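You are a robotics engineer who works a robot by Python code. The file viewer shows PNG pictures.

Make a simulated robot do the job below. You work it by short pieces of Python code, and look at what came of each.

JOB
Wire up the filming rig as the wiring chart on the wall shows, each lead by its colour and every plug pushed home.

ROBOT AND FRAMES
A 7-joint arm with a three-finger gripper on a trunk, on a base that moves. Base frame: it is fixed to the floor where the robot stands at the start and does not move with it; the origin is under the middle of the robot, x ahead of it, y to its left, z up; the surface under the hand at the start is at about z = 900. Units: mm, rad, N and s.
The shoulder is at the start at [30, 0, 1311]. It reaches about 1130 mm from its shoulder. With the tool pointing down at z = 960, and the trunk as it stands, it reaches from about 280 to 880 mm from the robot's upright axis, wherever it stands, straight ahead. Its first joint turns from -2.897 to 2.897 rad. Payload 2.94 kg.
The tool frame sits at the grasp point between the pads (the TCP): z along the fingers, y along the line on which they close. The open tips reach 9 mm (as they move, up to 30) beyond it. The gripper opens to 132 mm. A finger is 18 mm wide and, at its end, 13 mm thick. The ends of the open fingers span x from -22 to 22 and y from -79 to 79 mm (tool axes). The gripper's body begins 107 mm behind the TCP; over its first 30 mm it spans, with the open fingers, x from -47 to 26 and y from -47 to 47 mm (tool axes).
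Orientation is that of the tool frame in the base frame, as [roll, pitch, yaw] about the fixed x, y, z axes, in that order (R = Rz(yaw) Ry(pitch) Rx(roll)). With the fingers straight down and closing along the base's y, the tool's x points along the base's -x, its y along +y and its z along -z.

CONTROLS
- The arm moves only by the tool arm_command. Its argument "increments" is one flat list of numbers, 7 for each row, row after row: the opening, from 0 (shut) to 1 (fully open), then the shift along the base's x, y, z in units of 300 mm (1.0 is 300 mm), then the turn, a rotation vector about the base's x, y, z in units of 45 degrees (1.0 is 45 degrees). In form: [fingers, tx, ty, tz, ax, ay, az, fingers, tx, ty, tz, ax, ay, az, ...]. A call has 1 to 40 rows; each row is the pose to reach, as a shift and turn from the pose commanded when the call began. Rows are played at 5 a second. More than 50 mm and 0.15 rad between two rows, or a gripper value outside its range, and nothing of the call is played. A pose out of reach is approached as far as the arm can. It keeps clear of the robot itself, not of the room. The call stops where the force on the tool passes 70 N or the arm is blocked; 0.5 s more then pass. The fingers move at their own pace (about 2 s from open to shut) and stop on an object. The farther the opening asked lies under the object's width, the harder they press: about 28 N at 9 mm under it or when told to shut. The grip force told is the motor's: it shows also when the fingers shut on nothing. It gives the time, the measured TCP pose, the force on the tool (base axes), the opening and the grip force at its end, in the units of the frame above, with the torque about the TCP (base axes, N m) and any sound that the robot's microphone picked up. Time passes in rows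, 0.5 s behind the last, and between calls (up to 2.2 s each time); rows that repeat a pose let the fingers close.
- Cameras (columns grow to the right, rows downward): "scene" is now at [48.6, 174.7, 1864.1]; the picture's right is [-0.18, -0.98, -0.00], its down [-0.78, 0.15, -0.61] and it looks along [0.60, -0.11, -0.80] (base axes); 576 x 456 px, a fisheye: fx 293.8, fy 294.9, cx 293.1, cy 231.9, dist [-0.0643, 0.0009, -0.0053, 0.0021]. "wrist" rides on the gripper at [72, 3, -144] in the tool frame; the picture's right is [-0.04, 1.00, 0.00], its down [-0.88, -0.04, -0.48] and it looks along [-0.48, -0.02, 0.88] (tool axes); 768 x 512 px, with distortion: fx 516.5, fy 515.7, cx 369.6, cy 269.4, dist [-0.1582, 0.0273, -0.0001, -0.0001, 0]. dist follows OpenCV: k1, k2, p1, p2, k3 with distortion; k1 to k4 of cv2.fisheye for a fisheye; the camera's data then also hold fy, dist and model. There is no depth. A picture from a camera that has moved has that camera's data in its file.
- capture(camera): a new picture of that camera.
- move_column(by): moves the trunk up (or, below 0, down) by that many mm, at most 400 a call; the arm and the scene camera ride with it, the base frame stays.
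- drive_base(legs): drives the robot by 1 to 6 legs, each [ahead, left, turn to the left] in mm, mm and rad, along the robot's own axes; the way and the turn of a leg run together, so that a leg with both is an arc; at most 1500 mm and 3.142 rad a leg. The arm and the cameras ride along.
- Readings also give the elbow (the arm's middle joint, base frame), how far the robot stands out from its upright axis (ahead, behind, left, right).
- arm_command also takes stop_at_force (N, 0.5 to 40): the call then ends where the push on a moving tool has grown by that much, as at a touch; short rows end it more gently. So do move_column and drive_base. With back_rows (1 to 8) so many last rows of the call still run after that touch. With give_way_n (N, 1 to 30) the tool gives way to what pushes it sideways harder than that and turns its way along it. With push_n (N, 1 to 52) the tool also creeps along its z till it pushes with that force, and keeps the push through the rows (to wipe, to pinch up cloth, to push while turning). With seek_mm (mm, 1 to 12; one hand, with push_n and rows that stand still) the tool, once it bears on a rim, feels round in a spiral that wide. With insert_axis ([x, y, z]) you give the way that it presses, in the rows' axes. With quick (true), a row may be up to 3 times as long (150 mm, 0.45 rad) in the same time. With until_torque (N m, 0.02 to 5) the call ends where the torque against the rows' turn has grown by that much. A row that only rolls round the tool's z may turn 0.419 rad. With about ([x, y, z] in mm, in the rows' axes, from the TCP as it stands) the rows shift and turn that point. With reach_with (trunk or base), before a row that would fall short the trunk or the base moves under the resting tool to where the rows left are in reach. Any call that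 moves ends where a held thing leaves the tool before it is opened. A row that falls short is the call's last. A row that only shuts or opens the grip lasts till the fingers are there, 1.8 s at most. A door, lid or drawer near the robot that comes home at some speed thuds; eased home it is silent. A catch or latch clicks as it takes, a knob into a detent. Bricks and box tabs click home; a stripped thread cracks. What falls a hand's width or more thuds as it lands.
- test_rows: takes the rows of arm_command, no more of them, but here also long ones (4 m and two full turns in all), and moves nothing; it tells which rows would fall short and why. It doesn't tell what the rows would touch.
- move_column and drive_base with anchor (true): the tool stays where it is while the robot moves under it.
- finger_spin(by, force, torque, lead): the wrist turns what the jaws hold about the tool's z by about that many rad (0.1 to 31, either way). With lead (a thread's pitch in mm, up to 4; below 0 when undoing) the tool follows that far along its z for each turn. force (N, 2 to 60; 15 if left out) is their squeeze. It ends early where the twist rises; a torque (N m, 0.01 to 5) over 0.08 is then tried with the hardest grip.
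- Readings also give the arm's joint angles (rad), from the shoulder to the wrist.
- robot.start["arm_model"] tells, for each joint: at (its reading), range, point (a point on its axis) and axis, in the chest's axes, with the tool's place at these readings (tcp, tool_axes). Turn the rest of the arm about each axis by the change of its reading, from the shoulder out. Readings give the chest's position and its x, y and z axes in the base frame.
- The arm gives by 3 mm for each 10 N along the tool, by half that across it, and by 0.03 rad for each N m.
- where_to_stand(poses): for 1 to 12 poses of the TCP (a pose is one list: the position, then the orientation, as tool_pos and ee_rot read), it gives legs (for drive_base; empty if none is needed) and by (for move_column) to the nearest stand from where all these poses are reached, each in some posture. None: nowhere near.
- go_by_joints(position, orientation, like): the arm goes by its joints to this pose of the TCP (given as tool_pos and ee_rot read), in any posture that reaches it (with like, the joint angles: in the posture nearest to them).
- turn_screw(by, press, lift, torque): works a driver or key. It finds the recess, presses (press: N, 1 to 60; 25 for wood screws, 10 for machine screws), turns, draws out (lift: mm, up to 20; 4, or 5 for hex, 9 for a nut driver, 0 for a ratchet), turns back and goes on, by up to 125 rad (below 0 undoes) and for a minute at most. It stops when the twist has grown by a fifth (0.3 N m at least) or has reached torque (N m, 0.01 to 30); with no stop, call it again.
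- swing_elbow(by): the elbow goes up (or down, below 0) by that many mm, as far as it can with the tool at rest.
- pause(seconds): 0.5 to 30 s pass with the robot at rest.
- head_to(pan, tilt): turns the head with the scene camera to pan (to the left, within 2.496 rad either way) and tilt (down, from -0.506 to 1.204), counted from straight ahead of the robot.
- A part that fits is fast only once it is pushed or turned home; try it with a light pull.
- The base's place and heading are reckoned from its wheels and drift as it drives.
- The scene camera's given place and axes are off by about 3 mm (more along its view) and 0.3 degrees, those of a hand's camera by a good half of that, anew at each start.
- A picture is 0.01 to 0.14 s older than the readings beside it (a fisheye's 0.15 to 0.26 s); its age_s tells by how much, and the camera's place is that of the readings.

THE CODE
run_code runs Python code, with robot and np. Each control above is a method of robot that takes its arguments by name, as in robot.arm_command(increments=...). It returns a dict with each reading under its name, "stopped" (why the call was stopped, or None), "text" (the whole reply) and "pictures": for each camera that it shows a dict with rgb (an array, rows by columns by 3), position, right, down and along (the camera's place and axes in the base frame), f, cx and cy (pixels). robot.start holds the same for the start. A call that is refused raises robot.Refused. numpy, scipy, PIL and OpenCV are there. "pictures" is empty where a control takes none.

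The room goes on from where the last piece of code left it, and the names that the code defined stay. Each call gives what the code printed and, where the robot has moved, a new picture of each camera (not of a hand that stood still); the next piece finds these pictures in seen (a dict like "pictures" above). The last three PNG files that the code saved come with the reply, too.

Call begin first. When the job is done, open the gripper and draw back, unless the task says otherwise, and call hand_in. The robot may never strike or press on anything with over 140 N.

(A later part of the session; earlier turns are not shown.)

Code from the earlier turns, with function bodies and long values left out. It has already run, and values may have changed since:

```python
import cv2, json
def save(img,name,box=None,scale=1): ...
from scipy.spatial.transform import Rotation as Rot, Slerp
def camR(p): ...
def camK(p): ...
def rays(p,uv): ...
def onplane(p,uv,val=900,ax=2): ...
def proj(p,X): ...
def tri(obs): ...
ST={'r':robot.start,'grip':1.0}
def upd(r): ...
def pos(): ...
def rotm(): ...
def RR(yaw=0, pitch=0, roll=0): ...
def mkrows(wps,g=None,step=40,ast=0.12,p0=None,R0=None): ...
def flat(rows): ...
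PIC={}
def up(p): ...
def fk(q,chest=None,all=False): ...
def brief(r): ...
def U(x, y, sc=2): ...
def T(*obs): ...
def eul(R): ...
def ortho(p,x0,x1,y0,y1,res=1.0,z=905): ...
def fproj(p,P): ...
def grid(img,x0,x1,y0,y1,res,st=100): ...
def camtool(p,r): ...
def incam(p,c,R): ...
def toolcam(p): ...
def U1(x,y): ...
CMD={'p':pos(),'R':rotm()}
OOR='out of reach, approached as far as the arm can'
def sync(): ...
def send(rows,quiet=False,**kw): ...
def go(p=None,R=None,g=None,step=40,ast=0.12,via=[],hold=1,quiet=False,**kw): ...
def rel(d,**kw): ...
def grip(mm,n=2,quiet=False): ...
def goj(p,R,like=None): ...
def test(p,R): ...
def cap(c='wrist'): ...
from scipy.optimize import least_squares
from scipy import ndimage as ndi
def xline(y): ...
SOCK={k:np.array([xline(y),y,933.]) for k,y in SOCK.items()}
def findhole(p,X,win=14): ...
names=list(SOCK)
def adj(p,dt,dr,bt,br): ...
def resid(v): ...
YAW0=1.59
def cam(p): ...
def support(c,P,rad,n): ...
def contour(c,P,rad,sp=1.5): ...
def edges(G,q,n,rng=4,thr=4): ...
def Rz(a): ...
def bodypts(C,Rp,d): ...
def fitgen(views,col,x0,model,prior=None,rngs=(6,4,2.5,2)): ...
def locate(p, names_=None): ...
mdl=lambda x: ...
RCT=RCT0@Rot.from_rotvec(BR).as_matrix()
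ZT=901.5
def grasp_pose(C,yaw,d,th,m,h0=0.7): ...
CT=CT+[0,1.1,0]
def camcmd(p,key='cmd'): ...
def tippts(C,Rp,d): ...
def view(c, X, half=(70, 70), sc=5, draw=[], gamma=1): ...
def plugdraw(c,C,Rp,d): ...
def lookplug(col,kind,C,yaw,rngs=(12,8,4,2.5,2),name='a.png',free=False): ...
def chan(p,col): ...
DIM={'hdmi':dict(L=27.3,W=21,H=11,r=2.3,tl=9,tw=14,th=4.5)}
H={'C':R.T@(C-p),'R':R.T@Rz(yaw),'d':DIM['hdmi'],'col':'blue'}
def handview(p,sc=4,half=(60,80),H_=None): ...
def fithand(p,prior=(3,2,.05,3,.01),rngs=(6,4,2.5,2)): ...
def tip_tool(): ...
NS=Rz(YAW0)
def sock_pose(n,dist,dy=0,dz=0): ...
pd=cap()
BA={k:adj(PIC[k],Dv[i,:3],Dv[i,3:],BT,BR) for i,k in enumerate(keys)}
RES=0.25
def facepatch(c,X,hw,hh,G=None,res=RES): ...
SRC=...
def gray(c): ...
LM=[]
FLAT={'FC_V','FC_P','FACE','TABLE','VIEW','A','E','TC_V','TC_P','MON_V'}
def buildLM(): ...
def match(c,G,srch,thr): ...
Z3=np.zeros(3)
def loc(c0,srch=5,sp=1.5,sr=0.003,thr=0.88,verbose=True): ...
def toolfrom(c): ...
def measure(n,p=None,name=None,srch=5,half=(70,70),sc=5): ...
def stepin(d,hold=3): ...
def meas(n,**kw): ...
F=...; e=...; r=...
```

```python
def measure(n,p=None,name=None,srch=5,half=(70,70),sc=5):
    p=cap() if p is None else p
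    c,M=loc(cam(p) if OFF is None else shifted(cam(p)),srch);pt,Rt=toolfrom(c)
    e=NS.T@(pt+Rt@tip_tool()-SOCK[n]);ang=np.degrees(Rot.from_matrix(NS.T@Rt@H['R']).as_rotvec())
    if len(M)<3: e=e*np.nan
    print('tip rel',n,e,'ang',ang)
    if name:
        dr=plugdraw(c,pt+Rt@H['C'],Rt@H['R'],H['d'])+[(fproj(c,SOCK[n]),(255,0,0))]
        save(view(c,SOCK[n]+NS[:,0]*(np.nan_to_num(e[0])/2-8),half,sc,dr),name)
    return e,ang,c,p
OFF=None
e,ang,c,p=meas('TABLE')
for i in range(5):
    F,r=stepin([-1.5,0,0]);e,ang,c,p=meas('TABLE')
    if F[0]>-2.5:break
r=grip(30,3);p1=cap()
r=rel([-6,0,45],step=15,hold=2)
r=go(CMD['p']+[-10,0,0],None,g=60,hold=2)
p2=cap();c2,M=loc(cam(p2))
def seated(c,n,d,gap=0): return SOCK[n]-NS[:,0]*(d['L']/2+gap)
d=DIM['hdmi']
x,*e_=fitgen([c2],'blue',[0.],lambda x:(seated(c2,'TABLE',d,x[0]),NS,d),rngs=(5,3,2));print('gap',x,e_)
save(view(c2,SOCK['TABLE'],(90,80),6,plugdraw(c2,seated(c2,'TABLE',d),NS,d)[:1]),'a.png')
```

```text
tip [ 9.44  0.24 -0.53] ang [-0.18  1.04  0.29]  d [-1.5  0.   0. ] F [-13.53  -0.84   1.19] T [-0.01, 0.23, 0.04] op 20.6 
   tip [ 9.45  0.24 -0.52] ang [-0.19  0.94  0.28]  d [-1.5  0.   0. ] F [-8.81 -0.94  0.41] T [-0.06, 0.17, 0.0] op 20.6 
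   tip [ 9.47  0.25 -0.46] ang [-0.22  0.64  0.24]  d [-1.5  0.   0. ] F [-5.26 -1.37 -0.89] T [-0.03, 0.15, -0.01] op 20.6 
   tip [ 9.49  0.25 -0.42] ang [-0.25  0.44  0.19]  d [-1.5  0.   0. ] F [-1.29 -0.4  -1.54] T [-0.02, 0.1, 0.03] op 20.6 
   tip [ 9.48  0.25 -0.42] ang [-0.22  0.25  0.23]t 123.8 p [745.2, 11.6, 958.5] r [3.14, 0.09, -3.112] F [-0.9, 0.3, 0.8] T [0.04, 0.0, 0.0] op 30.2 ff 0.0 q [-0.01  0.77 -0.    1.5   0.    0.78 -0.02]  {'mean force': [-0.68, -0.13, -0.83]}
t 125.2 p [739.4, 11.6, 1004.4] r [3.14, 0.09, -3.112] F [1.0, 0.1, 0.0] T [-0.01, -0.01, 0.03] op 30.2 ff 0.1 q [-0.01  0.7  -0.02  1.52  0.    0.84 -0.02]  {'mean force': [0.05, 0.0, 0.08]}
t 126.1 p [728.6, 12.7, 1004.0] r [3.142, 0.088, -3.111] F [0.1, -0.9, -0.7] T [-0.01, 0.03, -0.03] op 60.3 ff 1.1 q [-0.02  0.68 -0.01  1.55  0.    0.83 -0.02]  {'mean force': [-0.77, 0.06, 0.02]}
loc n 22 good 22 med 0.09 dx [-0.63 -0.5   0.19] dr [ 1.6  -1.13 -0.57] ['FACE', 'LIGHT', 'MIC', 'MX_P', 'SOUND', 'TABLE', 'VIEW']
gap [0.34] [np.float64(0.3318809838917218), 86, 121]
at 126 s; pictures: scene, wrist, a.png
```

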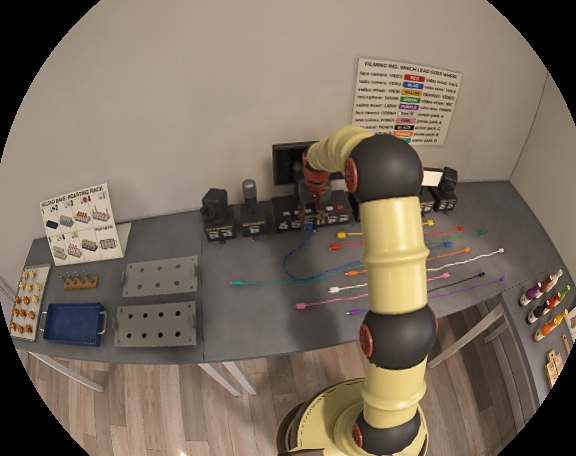

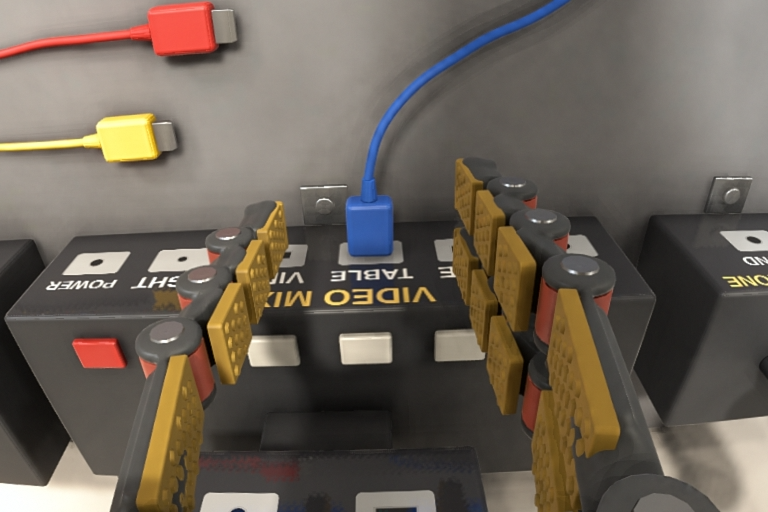

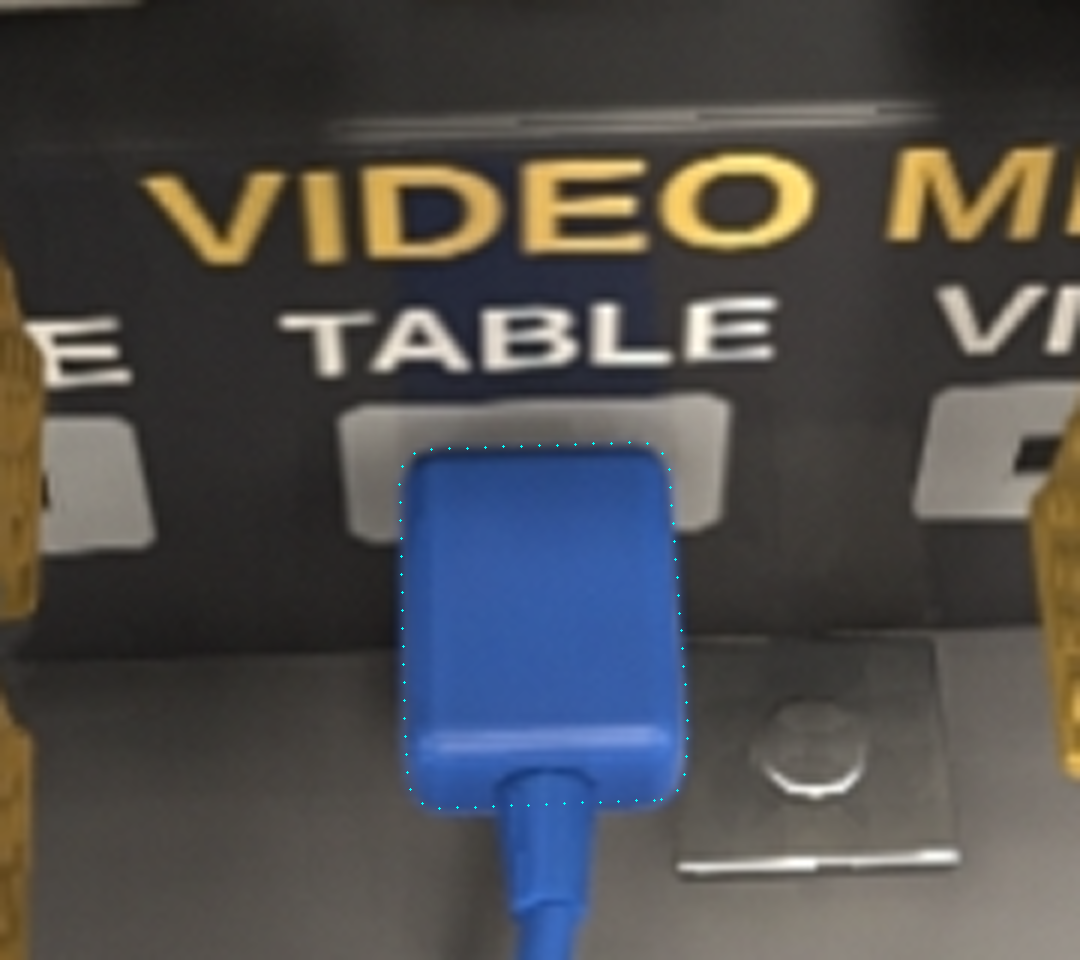

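```python
def fitcircle(pts,x0):
    an=np.linspace(0,2*np.pi,720)
    def circ(x):
        Rr=Rot.from_euler('yz',x[3:5],degrees=True).as_matrix();return x[:3]+x[5]*(np.outer(np.cos(an),Rr[:,1])+np.outer(np.sin(an),Rr[:,2]))
    f=lambda x:np.array([np.linalg.norm(fproj(BA[k],circ(x))-U(*uv),axis=1).min() for k,l in pts.items() for uv in l])
    so=least_squares(f,x0);return so.x,f(so.x),circ(so.x)
x,er,LENS=fitcircle({'s5':[(481,120),(592,244),(697,118),(510,205),(520,22)],'m3':[(578,291),(530,352),(628,489),(680,420),(560,443),(645,327)],'o1':[(432,17),(364,88),(455,193),(520,118)]},[752,357,1064,0,-25,24])
print(x,er,LENS.min(0),LENS.max(0))
Rr=Rot.from_euler('yz',x[3:5],degrees=True).as_matrix()
LP=np.concatenate([x[:3]+(LENS[::10]-x[:3])*k+Rr[:,0]*t for t in np.arange(0,30,2) for k in(1,.7,.4)])
BOX=[((-47,-15,-156),(-26,15,-115)),((-26,-47,-160),(26,47,-107)),((-23,-40,-107),(23,40,-40)),((-23,-26,-40),(23,26,29))]
def clear(pts,p,R):
    q=(pts-p)@R;return [round(float(np.linalg.norm(np.maximum(np.maximum(np.array(a)-q,q-np.array(b)),0),axis=1).min()),1) for a,b in BOX]
for n in('FC_V','FC_P'):
    for th in(8,10,12,14,16):
        for m in(3,5):
            p,R=grasp_pose(SOCK[n]-NS[:,0]*13.65,YAW0,DIM['hdmi'],th,m,0);print(n,th,m,clear(LP,p,R),end=' | ')
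        print()
```

```text
[ 753.1   357.86 1062.82   12.39  -18.36   26.55] [0.65 0.4  0.87 0.41 0.2  0.44 0.49 0.48 0.13 0.25 0.17 0.65 0.16 0.03 0.93] [ 743.14  332.6  1036.89] [ 763.06  383.12 1088.75]
FC_V 8 3 [0.0, 2.2, 0.0, 34.4] | FC_V 8 5 [0.0, 4.2, 1.7, 34.8] | 
FC_V 10 3 [0.0, 7.0, 3.3, 33.8] | FC_V 10 5 [0.0, 8.9, 5.3, 34.2] | 
FC_V 12 3 [1.4, 11.7, 6.8, 33.3] | FC_V 12 5 [2.9, 13.7, 8.8, 33.7] | 
FC_V 14 3 [5.3, 16.4, 10.2, 32.8] | FC_V 14 5 [6.9, 18.3, 12.2, 33.3] | 
FC_V 16 3 [9.8, 20.9, 13.4, 32.5] | FC_V 16 5 [11.6, 22.8, 15.4, 33.0] | 
FC_P 8 3 [8.5, 2.2, 0.0, 37.1] | FC_P 8 5 [8.9, 4.2, 1.7, 37.7] | 
FC_P 10 3 [10.2, 7.0, 3.3, 36.8] | FC_P 10 5 [10.6, 9.0, 5.3, 37.4] | 
FC_P 12 3 [11.9, 11.7, 6.8, 36.5] | FC_P 12 5 [12.3, 13.7, 8.8, 37.2] | 
FC_P 14 3 [13.4, 16.4, 10.2, 36.4] | FC_P 14 5 [13.8, 18.3, 12.2, 37.0] | 
FC_P 16 3 [15.2, 20.9, 13.5, 36.3] | FC_P 16 5 [16.0, 22.9, 15.4, 37.0] |
at 126 s; pictures: none, as the robot has not moved
```

```python
import io,contextlib
def quietly(f,*a,**k):
    with contextlib.redirect_stdout(io.StringIO()): return f(*a,**k)
def yaw_now(): 
    u=-CMD['R'][:,0];return np.degrees(np.arctan2(u[1],u[0]))
def ok(r):
    if r['stopped'] or OOR in r: raise RuntimeError('move ended early')
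    return r
def travel(p,R,zsafe=1010,g=None,step=35,ast=0.12,via=[]):
    p=np.array(p,float);p0=CMD['p'].copy();wp=[]
    if p0[2]<zsafe-5: wp.append(([p0[0],p0[1],zsafe],None))
    wp+=list(via)
    # split big turns so they pass through yaw 0, not through 180
    u=-R[:,0];y1=np.degrees(np.arctan2(u[1],u[0]));y0=yaw_now();top=np.array([p[0],p[1],max(zsafe,p[2])])
    if abs(y1-y0)>150 and not via: wp.append(((np.array([p0[0],p0[1],max(zsafe,p0[2])])+top)/2,RR((y0+y1)/2,5)))
    wp.append((top,R))
    if p[2]<top[2]-1: wp.append((p,R))
    if g is not None: ST['grip']=g/132
    for w_ in wp: ok(go(w_[0],w_[1],step=step,ast=ast,hold=0 if w_ is not wp[-1] else 3,quiet=True))
    return ST['r']
PK={}
def hover(col,kind,C,yaw,th=5,m=3.5,g=None,name='a.png',zsafe=1010,move=True,rngs=(12,8,4,2.5,2)):
    d=DIM[kind];C=np.array([C[0],C[1],ZT+d['H']/2]);p,R=grasp_pose(C,yaw,d,th,m)
    if move: travel(p+[0,0,22],R,zsafe,g=g or d['W']+20)
    C,yaw,pp=lookplug(col,kind,C,yaw,name=name,rngs=rngs)
    PK.update(col=col,kind=kind,C=C,yaw=yaw,th=th,m=m,pic=pp);print('q',ST['r']['joint angles'])
def take(extra=10,lift=25,name='b.png',shift=0):
    global H
    col,kind,C,yaw,th,m=[PK[k] for k in('col','kind','C','yaw','th','m')];d=DIM[kind]
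    p,R=grasp_pose(C,yaw,d,th,m,1.0);p=p+Rz(yaw)[:,1]*shift
    ok(go(p+[0,0,14],R,g=d['W']+extra,quiet=True,hold=2));r=ok(go(p+[0,0,1],R,step=4,hold=3,quiet=True))
    if r['mean force'][2]>2.5: brief(r);raise RuntimeError('early touch')
    # correct along the plug by a fresh look
    C2,y2,_=quietly(lookplug,col,kind,C,yaw,name=None,rngs=(6,4,2.5,2));dd=C2-C;dd[2]=0
    if np.linalg.norm(dd)<3.5: ok(rel(dd,quiet=True,hold=2))
    for i in range(9):
        r=ok(rel([0,0,-0.6],hold=3,quiet=True))
        if r['mean force'][2]>1.2: break
    print('refit',dd,'touch at h0',round(2-0.6*(i+1),1),r['mean force'])
    r=grip(0,3,quiet=True);op=r['opening'];R=CMD['R']
    r=ok(rel([0,0,lift],step=8,hold=3,quiet=True));print('opening',op,r['opening'],'ff',r['finger_force'],r['mean force'])
    pg,Rg=grasp_pose(C,yaw,d,th,m,0.)
    H={'C':Rg.T@(C-pg)+[0,.5,0],'R':Rg.T@Rz(yaw),'d':d,'col':col}
    pc=cap();H['C'],H['R']=fithand(pc)
    if name: save(handview(pc,5,(50,70)),name)
hover('red','hdmi',[670.7,-68.5],91.3,13,4.5)
take()
```

```text
plug [670.26 -69.05 906.99  91.44] err 0.15 115 134
q [0.227, 0.677, 0.087, 1.562, 0.288, 0.892, -2.009]
refit [-0.38  1.28  0.  ] touch at h0 -1.6 [0.52, 0.31, 2.11]
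opening 21.2 21.2 ff 27.9 [0.29, 0.18, -0.34]
hand fit [ 0.72 -0.09 -0.   -0.02 -0.  ] 0.3 94 137
at 143 s; pictures: scene, wrist, a.png, b.png
```

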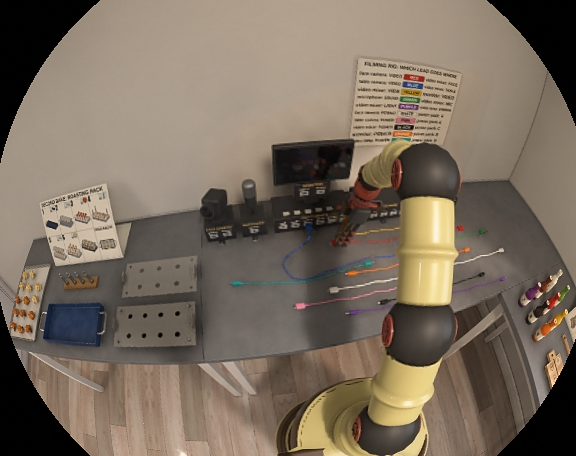

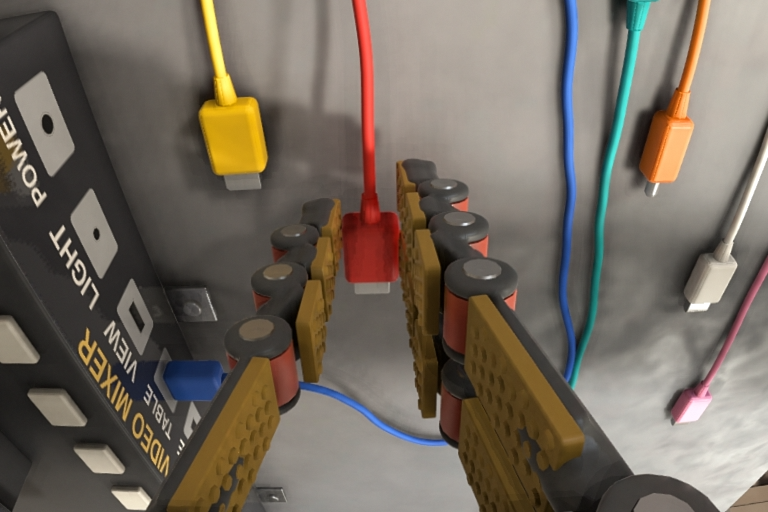

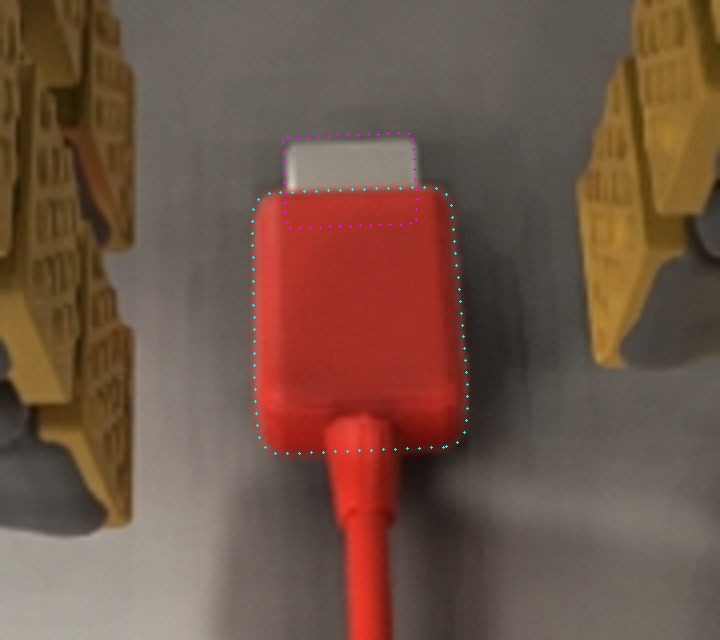

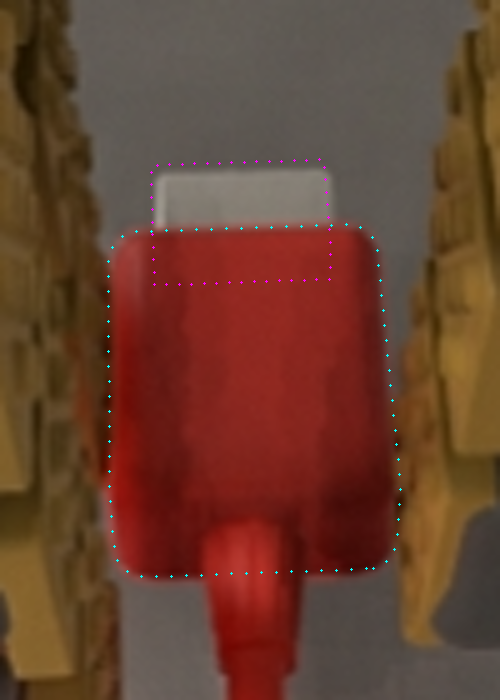

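```python
def approach(n,via=[],zsafe=1000,dist=22,name='a.png',step=25):
    p,R=sock_pose(n,dist)
    travel(p-NS[:,0]*15+[0,0,25],R,zsafe=max(zsafe,p[2]+25),via=via,step=step,ast=0.1)
    ok(go(p,R,step=15,hold=3,quiet=True))
    pc=cap();H['C'],H['R']=fithand(pc,rngs=(4,2.5,2))
    e,ang,c,_=measure(n,pc,srch=6)
    if np.isnan(e[0]) or np.abs(e[1:]).max()>6: raise RuntimeError('not located')
    dR=Rot.from_rotvec(-np.radians(NS@ang)).as_matrix()
    tp=CMD['p']+CMD['R']@tip_tool()+NS@np.array([-5-e[0],-e[1],-e[2]]);Rn=dR@CMD['R']
    r=ok(go(tp-Rn@tip_tool(),Rn,step=5,hold=3,quiet=True));print('F',r['mean force'],'op',r['opening'],'q',r['joint angles'])
    e,ang,c,_=meas(n,name=name,sc=5,half=(60,70));print()
    return e
AIM=np.array([0,0.2,-0.4])
def insert(n,name='a.png',fmax=17,verbose=True):
    tl=H['d']['tl'];log=[];heard=[]
    def st(d):
        r=ok(rel(NS@np.array(d,float),step=3,hold=3,quiet=True));F=NS.T@np.array(r['mean force'])
        e,ang,c,p=quietly(measure,n)
        if 'heard' in r: heard.append(r['heard'])
        log.append('x%.1f y%.1f z%.1f F%.0f,%.0f,%.0f%s'%(*e,*F,' '+r['heard'] if 'heard' in r else ''))
        return e,F
    e=quietly(measure,n)[0];F=np.zeros(3);res='?'
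    for i in range(45):
        if np.isnan(e[0]): res='lost';break
        if e[0]<-0.2 and np.linalg.norm(F)<1.5:
            dx=min(2.,max(0.8,-e[0]-1.2));d=[dx,*((AIM-e)[1:]*(0.9 if i==0 else 0.6))]
        else:
            d=[1.3 if (e[0]<2.5 or e[0]>tl-8) else 2.2,np.clip(F[1]/6*.6,-.5,.5),np.clip(F[2]/3.3*.6,-.8,.8)]
        e0=e;e,F=st(d)
        if e[0]<2.2 and F[0]<-8: res='blocked';break
        if e[0]>tl-1.2 and F[0]<-13.5 and e[0]-e0[0]<0.4 and heard: res='home';break
        if F[0]<-fmax: res='force';break
        if e[0]>tl+2.5: res='slip?';break
    print(' | '.join(log));print(n,res,heard,'e',e)
    if name: quietly(measure,n,name=name,sc=5,half=(60,70))
    return res
def release(n,name='a.png',extra=9,up_=45,back=8):
    for i in range(8):
        r=ok(rel(-NS[:,0]*1.5,hold=3,quiet=True))
        if r['mean force'][0]>-3:break
    d=H['d'];r=grip(d['W']+extra,3,quiet=True)
    r=ok(rel(-NS[:,0]*back+[0,0,up_],step=12,hold=2,quiet=True));print('F',r['mean force'])
    ok(go(CMD['p']-NS[:,0]*8,None,g=60,hold=2,quiet=True))
    return check(n,H['col'],d,name)
DONE={}
def check(n,col,d,name='a.png'):
    p2=cap();c2,M=quietly(loc,cam(p2) if OFF is None else shifted(cam(p2)))
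    x,*e_=fitgen([c2],col,[0.],lambda x:(seated(c2,n,d,x[0]),NS,d),rngs=(6,3,2));print(n,col,'gap',x,e_,'lm',len(M))
    DONE[n]=(col,d,x[0])
    if name: save(view(c2,SOCK[n]-NS[:,0]*8,(70,60),5,plugdraw(c2,seated(c2,n,d),NS,d)[:1]),name)
e=approach('FC_V',via=[([660,100,1000],RR(85,13)),([655,300,1000],RR(60,13))])
```

```text
hand fit [ 0.04 -0.24 -0.   -0.05 -0.  ] 0.46 84 139
loc n 13 good 12 med 0.11 dx [-0.57 -0.61 -0.83] dr [ 1.53 -1.73  0.08] ['FC_V', 'SOUND']
tip rel FC_V [-21.48  -0.4   -1.56] ang [-0.13  0.16  0.11]
F [-0.05, 0.13, 0.21] op 20.9 q [-0.518, 0.768, 0.105, 1.346, -0.159, 0.717, 0.599]
   tip [-5.85 -0.03  0.95] ang [ 0.18 -0.36  0.05]
at 156 s; pictures: scene, wrist, a.png
```

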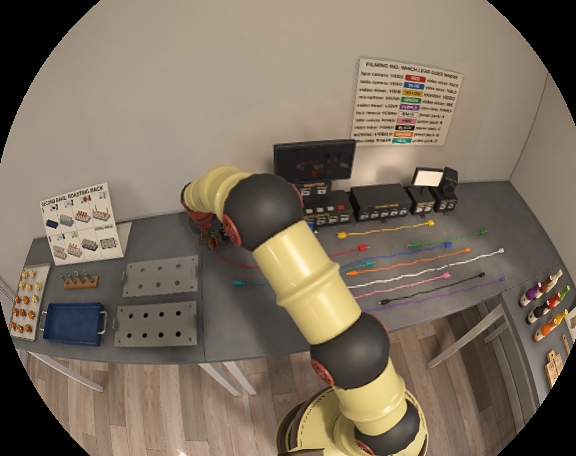

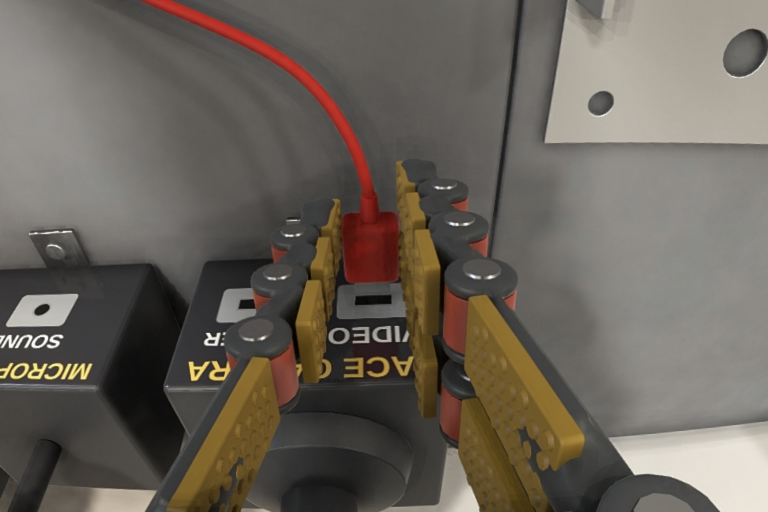

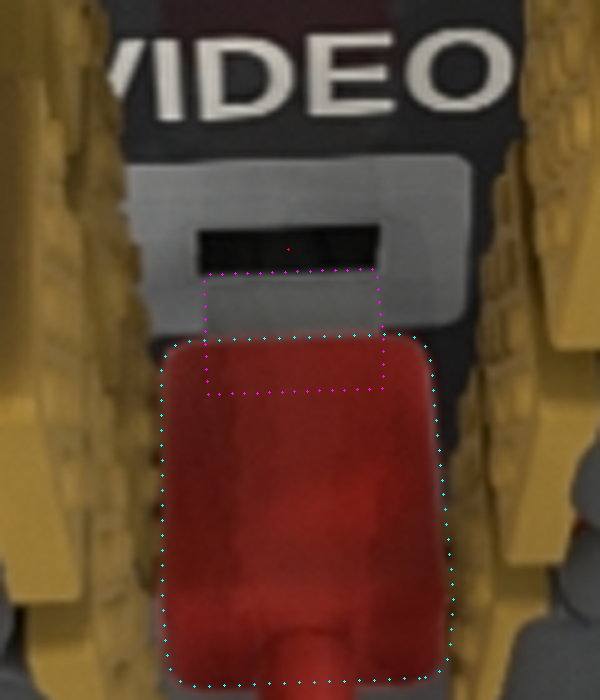

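```python
res=insert('FC_V')
```

```text
x-3.5 y0.1 z0.1 F0,-0,0 | x-1.8 y0.2 z-0.2 F-0,-0,-0 | x-1.2 y0.6 z-0.3 F0,0,-0 | x0.1 y-0.1 z0.1 F0,-0,-0 | x1.0 y-0.0 z-0.3 F-1,-0,-0 | x2.0 y0.0 z-0.4 F-2,0,1 | x2.9 y-0.0 z-0.3 F-4,-0,0 | x3.3 y-0.0 z-0.3 F-6,-0,1 | x4.1 y-0.1 z-0.3 F-7,1,1 | x4.7 y-0.1 z-0.2 F-9,0,1 | x5.6 y-0.1 z-0.4 F-11,-1,2 | x5.8 y-0.1 z-0.4 F-12,-1,2 | x9.3 y0.1 z-0.4 F-8,0,1 snap | x9.5 y0.0 z-0.4 F-10,1,1 | x9.5 y0.0 z-0.4 F-11,1,1 | x9.5 y0.1 z-0.4 F-17,-0,1
FC_V home ['snap'] e [ 9.51  0.06 -0.42]
at 170 s; pictures: scene, wrist, a.png
```

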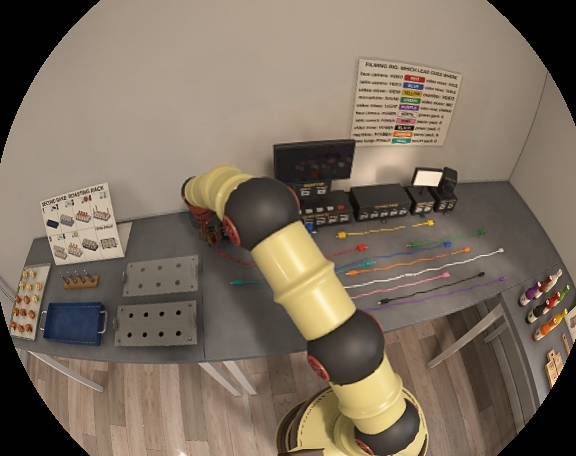

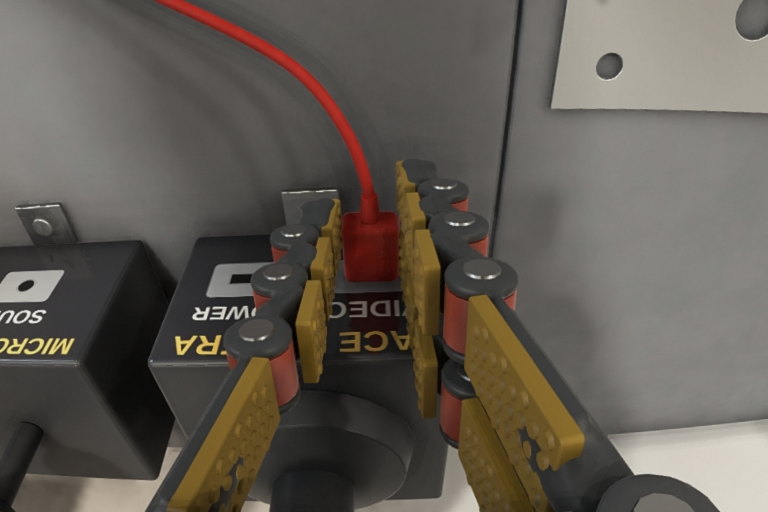

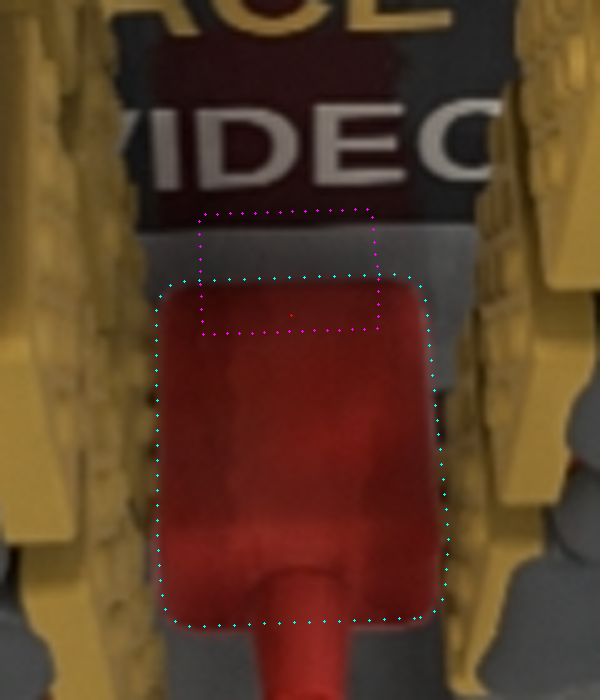

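```python
release('FC_V',back=25)
def survey(ys,x0=330,x1=830,name='b.png',res=1.0,half=190,z=1200,x=480):
    parts=[];bounds=[ys[0]+half]+[(a+b)/2 for a,b in zip(ys[:-1],ys[1:])]+[ys[-1]-half]
    order=list(range(len(ys)))
    if abs(CMD['p'][1]-ys[-1])<abs(CMD['p'][1]-ys[0]): order=order[::-1]
    out={}
    for i in order:
        if CMD['p'][2]<1050: ok(go([min(CMD['p'][0],660),CMD['p'][1],1060],None,hold=0,quiet=True))
        ok(go([x,ys[i],z],RR(0,-10),g=132,hold=3,quiet=True));p=cap();out[i]=ortho(cam(p),x0,x1,bounds[i+1],bounds[i],res,z=905)
    im=np.concatenate([out[i] for i in range(len(ys))],1)
    save(grid(im,x0,x1,bounds[-1],bounds[0],res),name)
survey([180,-160])
```

```text
F [-0.17, 0.12, 0.52]
FC_V red gap [0.22] [np.float64(0.3552669477078183), 83, 112] lm 20
at 185 s; pictures: scene, wrist, a.png, b.png
```

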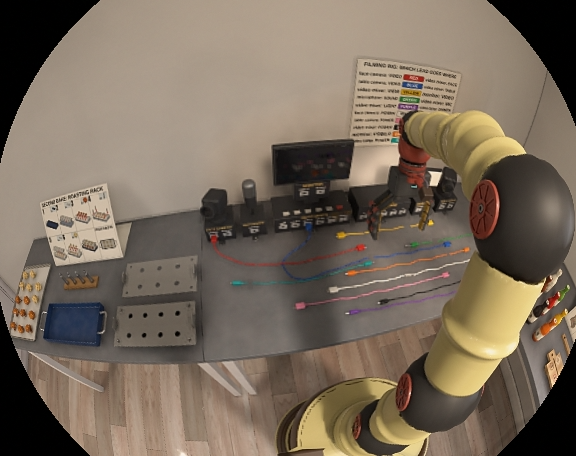

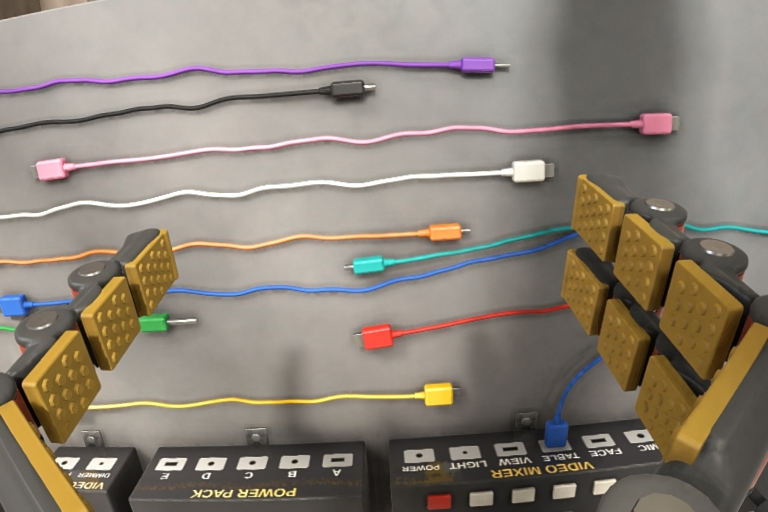

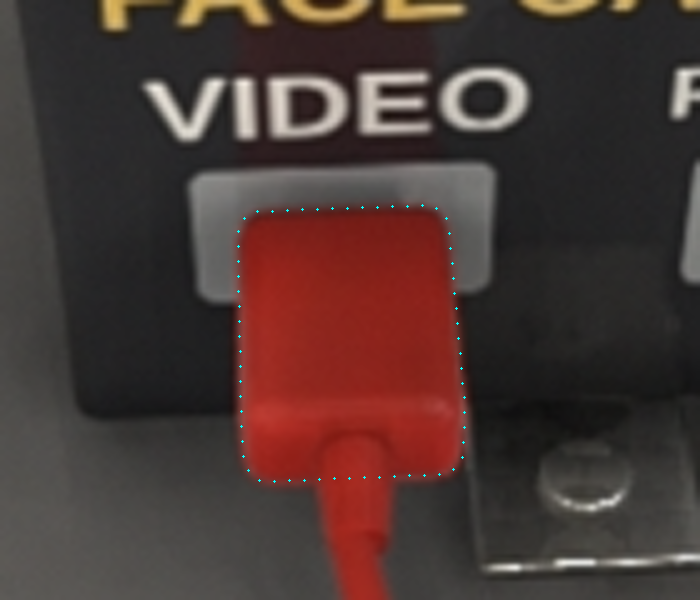

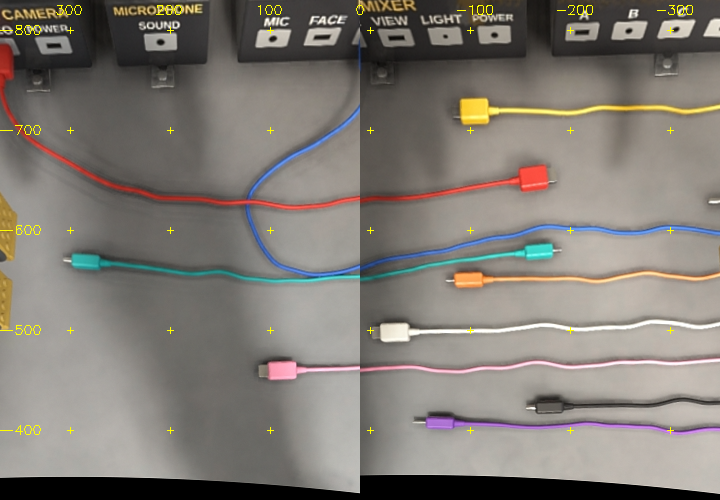

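```python
hover('red','hdmi',[651,-165],-84,5,3.5,name=None)
take(name=None)
e=approach('FACE',via=[([670,-60,1030],RR(-60,5))],zsafe=1030)
```

```text
plug [ 653.56 -161.2   907.01  -85.82] err 0.51 77 135
q [0.206, 0.532, 0.274, 1.557, -0.12, 0.749, 1.344]
refit [-0.28  0.67  0.  ] touch at h0 -1.0 [-0.26, -1.11, 1.99]
opening 21.0 21.0 ff 28.2 [0.36, 0.14, -0.17]
hand fit [ 0.41 -0.31 -0.04 -0.05 -0.  ] 0.3 59 73
hand fit [ 3.59 -0.04 -1.81 -0.   -0.  ] 0.32 79 118
loc n 24 good 24 med 0.11 dx [ 0.15 -0.44  0.4 ] dr [-0.29 -1.61  0.53] ['FACE', 'LIGHT', 'SOUND', 'VIEW']
tip rel FACE [-18.48  -0.4   -2.23] ang [-0.03 -0.07 -0.08]
F [-0.02, -0.16, 0.26] op 21.0 q [-0.084, 0.604, 0.264, 1.415, -0.007, 0.766, 0.059]
   tip [-5.76  0.07  1.52] ang [-0.04 -0.08 -0.08]
at 210 s; pictures: scene, wrist, a.png
```

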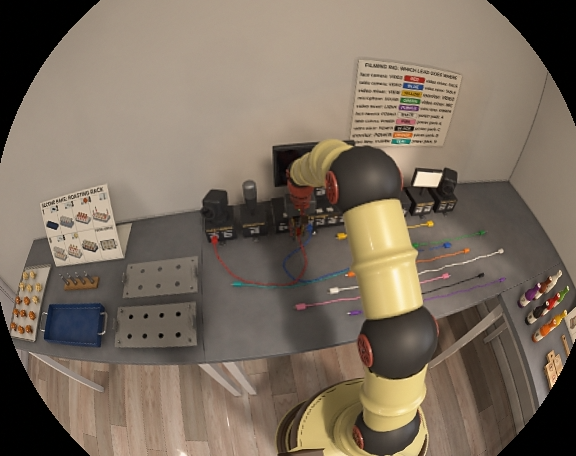

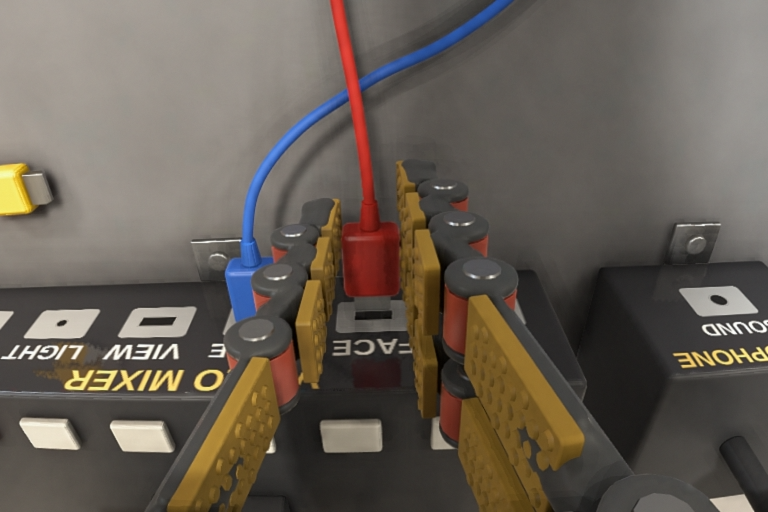

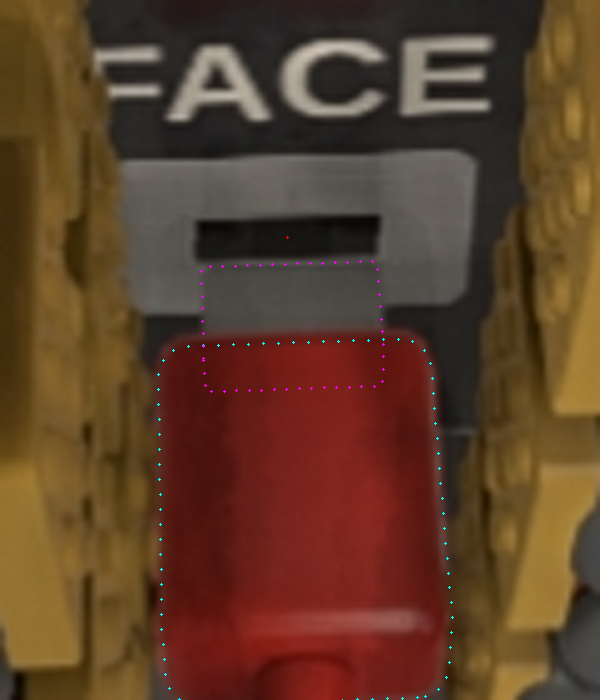

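```python
def score(c,col,C,Rp,d,G):
    q,n=contour(c,bodypts(C,Rp,d),d['r'])
    f=lambda s:ndi.map_coordinates(G,[(q+n*s)[:,1],(q+n*s)[:,0]],order=1,mode='nearest')
    return np.mean(np.clip((f(-1.5)+f(-3)-f(1.5)-f(3))/2,-60,60))
def coarse(c,col,C,Rp,d,us,vs,ys):
    G=chan(c,col);best=(-1e9,)
    for y in ys:
        R2=Rp@Rz(y);q,n=contour(c,bodypts(C,R2,d),d['r']);u0=fproj(c,C)[0]
        for u in us:
            for v_ in vs:
                sh=fproj(c,C+Rp@np.array([u,v_,0]))[0]-u0
                f=lambda s:ndi.map_coordinates(G,[(q+sh+n*s)[:,1],(q+sh+n*s)[:,0]],order=1,mode='nearest')
                sc_=np.mean(np.clip((f(-1.5)+f(-3)-f(1.5)-f(3))/2,-80,80))
                if sc_>best[0]: best=(sc_,u,v_,y)
    return best
def fitplanar(c,col,C0,R0,d,us,vs,ys):
    b=coarse(c,col,C0,R0,d,us,vs,ys)
    m=lambda x:(C0+R0@np.array([x[0],x[1],0]),R0@Rz(x[2]),d)
    x,e,ng,nt=fitgen([c],col,np.array(b[1:],float),m,rngs=(3,2.5,2))
    return x,m(x)[0],m(x)[1],'err %.2f %d/%d sc %.0f'%(e,ng,nt,b[0])
def fithand(p,**k):
    x,C,R,t=fitplanar(toolcam(p),H['col'],H['C'],H['R'],H['d'],np.arange(-6,6.1,.75),[-.75,0,.75],[0])
    print('hand fit',x,t);return C,R
def lookplug(col,kind,C,yaw,rngs=(12,),name='a.png'):
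    p=cap();c=camcmd(p);d=DIM[kind];w_=rngs[0]
    x,C2,R2,t=fitplanar(c,col,np.array([C[0],C[1],ZT+d['H']/2]),Rz(yaw),d,np.arange(-w_,w_+.1,1),np.arange(-w_*.75,w_*.75+.1,1),np.arange(-15,15.1,5) if w_>6 else [0])
    print('plug',C2,round(yaw+x[2],1),t)
    if name: save(view(c,C2,(80,70),4,plugdraw(c,C2,R2,d)),name)
    return C2,yaw+x[2],p
H['C']=H['C']+H['R'][:,2]*1.85
pc=cap();H['C'],H['R']=fithand(pc)
e,ang,c,_=measure('FACE',pc,name='b.png',half=(60,70))
res=insert('FACE')
```

```text
hand fit [-0.52 -0.06 -0.01] err 0.39 93/145 sc 46
loc n 23 good 23 med 0.13 dx [ 0.53 -0.02  0.23] dr [ 0.11 -2.34  0.31] ['FACE', 'LIGHT', 'SOUND', 'TABLE', 'VIEW']
tip rel FACE [-6.29  0.01  3.37] ang [-0.03 -0.08 -0.09]
x-4.3 y-0.1 z-0.9 F0,-1,0 | x-2.3 y-0.4 z-0.8 F0,-0,-0 | x-1.1 y0.5 z-0.8 F0,0,-0 | x-0.1 y0.5 z-0.6 F-0,-0,-0 | x1.1 y0.5 z-0.9 F-1,0,-0 | x1.7 y0.5 z-0.9 F-2,0,-1 | x2.3 y0.4 z-0.9 F-3,-0,-1 | x2.9 y0.4 z-0.9 F-4,0,-0 | x3.7 y0.2 z-0.9 F-6,1,1 | x4.1 y0.2 z-0.9 F-6,-1,-0 | x4.7 y0.3 z-0.9 F-9,-1,1 | x5.5 y0.3 z-0.9 F-11,-1,1 | x9.0 y0.2 z-0.9 F-8,-0,2 snap | x9.4 y0.2 z-1.0 F-10,-1,0 | x9.5 y0.2 z-1.0 F-12,-1,2 | x9.5 y0.2 z-1.0 F-15,-0,2
FACE home ['snap'] e [ 9.53  0.22 -0.97]
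at 225 s; pictures: scene, wrist, b.png, a.png
```

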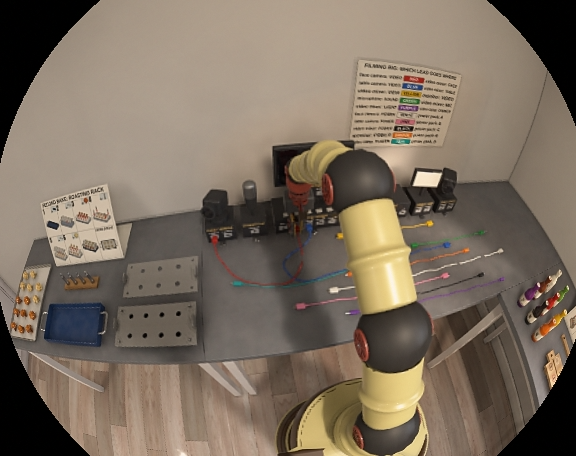

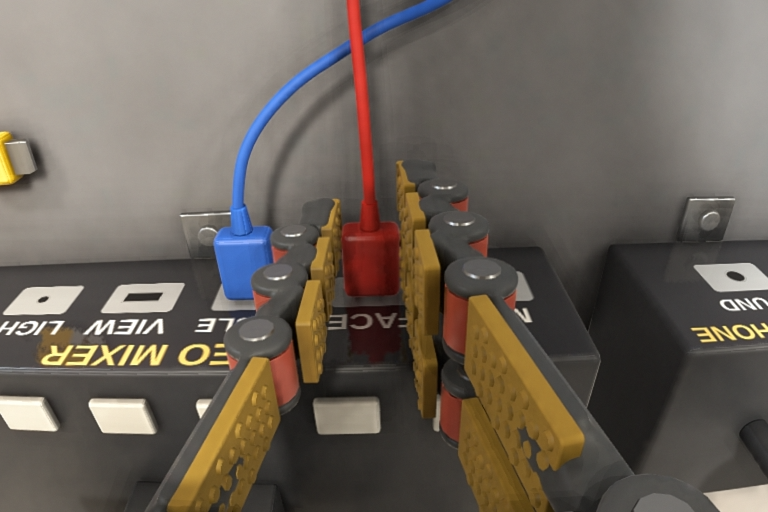

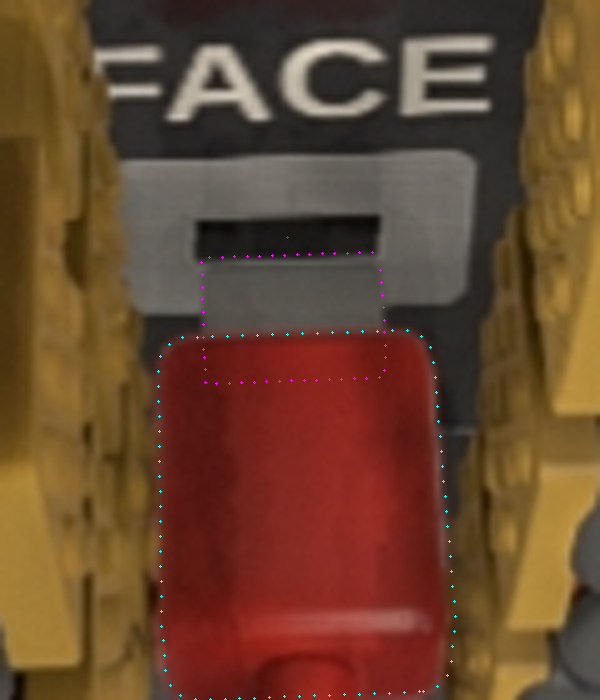

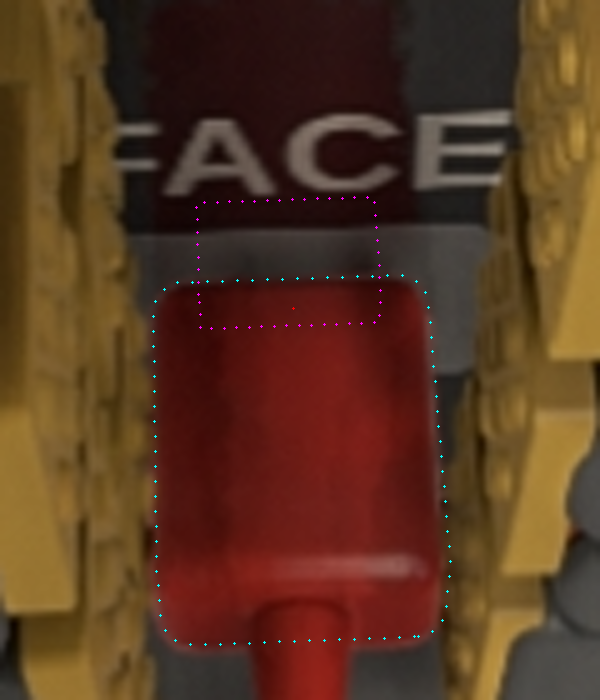

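```python
release('FACE',name=None)
r=travel([610,-380,970],RR(0,18),g=100);PIC['d1']=cap()
r=travel([630,-390,960],RR(90,5),zsafe=970);PIC['d2']=cap()
r=travel([530,-130,970],RR(0,18),zsafe=980);PIC['d3']=cap()
r=travel([420,-60,970],RR(0,10),zsafe=980);PIC['d4']=cap()
r=travel([455,-70,965],RR(90,5),zsafe=980,g=132);PIC['d5']=cap()
r=travel([545,-110,960],RR(90,5),zsafe=980);PIC['d6']=cap();brief(r)
EST={'green':('green',[631,-380,908],91.6,['d1','d2'],[28,14,13]),'orange':('orange',[552,-98,907],91.6,['d3','d6','p3'],[28,13,12]),'white':('white',[500,-24,906],91.6,['d4','d5','d6'],[28,16,9]),'purple':('purple',[410,-70,906],88,['d4','d5'],[28,11,10])}
ims=[]
for k,(col,c0,yw,ks,dm) in EST.items():
    vs=[cam(PIC[q]) for q in ks]
    x,*e=fitgen(vs,col,c0+[yw]+dm+[2.2],mdl,rngs=(8,6,4,2.5,2));print(k,x,e)
    d=mdl(x)[2];d.update(tl=10,td=5)
    for c in vs[:2]:
        Rp=Rz(x[3]);tk=[(fproj(c,x[:3]+Rp[:,0]*(d['L']/2+t)),(255,0,255)) for t in range(0,36,5)]
        ims.append(view(c,x[:3]+Rp[:,0]*8,(80,70),2.4,plugdraw(c,x[:3],Rp,d)[:1]+tk))
save(np.concatenate([np.concatenate(ims[0::2],1),np.concatenate(ims[1::2],1)],0),'a.png')
```

```text
F [0.04, 0.1, 0.07]
FACE red gap [0.29] [np.float64(0.6303789882466049), 58, 121] lm 32
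t 259.4 p [545.2, -109.1, 959.7] r [3.141, 0.089, -1.572] F [-0.2, 0.8, -0.1] T [0.0, 0.01, -0.01] op 132.0 ff 0.2 q [ 0.25  0.27  0.48  1.74  0.14  0.67 -1.93]  {'mean force': [0.16, -0.15, -0.04]}
green [ 630.69 -378.62  906.08   91.27   28.3    14.9    15.25    3.03] [np.float64(0.06808225791166933), 198, 207]
orange [552.06 -99.52 907.67  90.64  28.66  12.94  14.6    3.38] [np.float64(0.18344666205065607), 208, 279]
white [500.4  -24.84 906.25  92.48  29.92  18.17  11.63   3.75] [np.float64(0.17398188657642777), 249, 284]
purple [410.58 -69.87 904.72  88.49  29.32  12.6   13.31   4.24] [np.float64(0.11848640874741534), 197, 222]
at 259 s; pictures: scene, wrist, a.png
```

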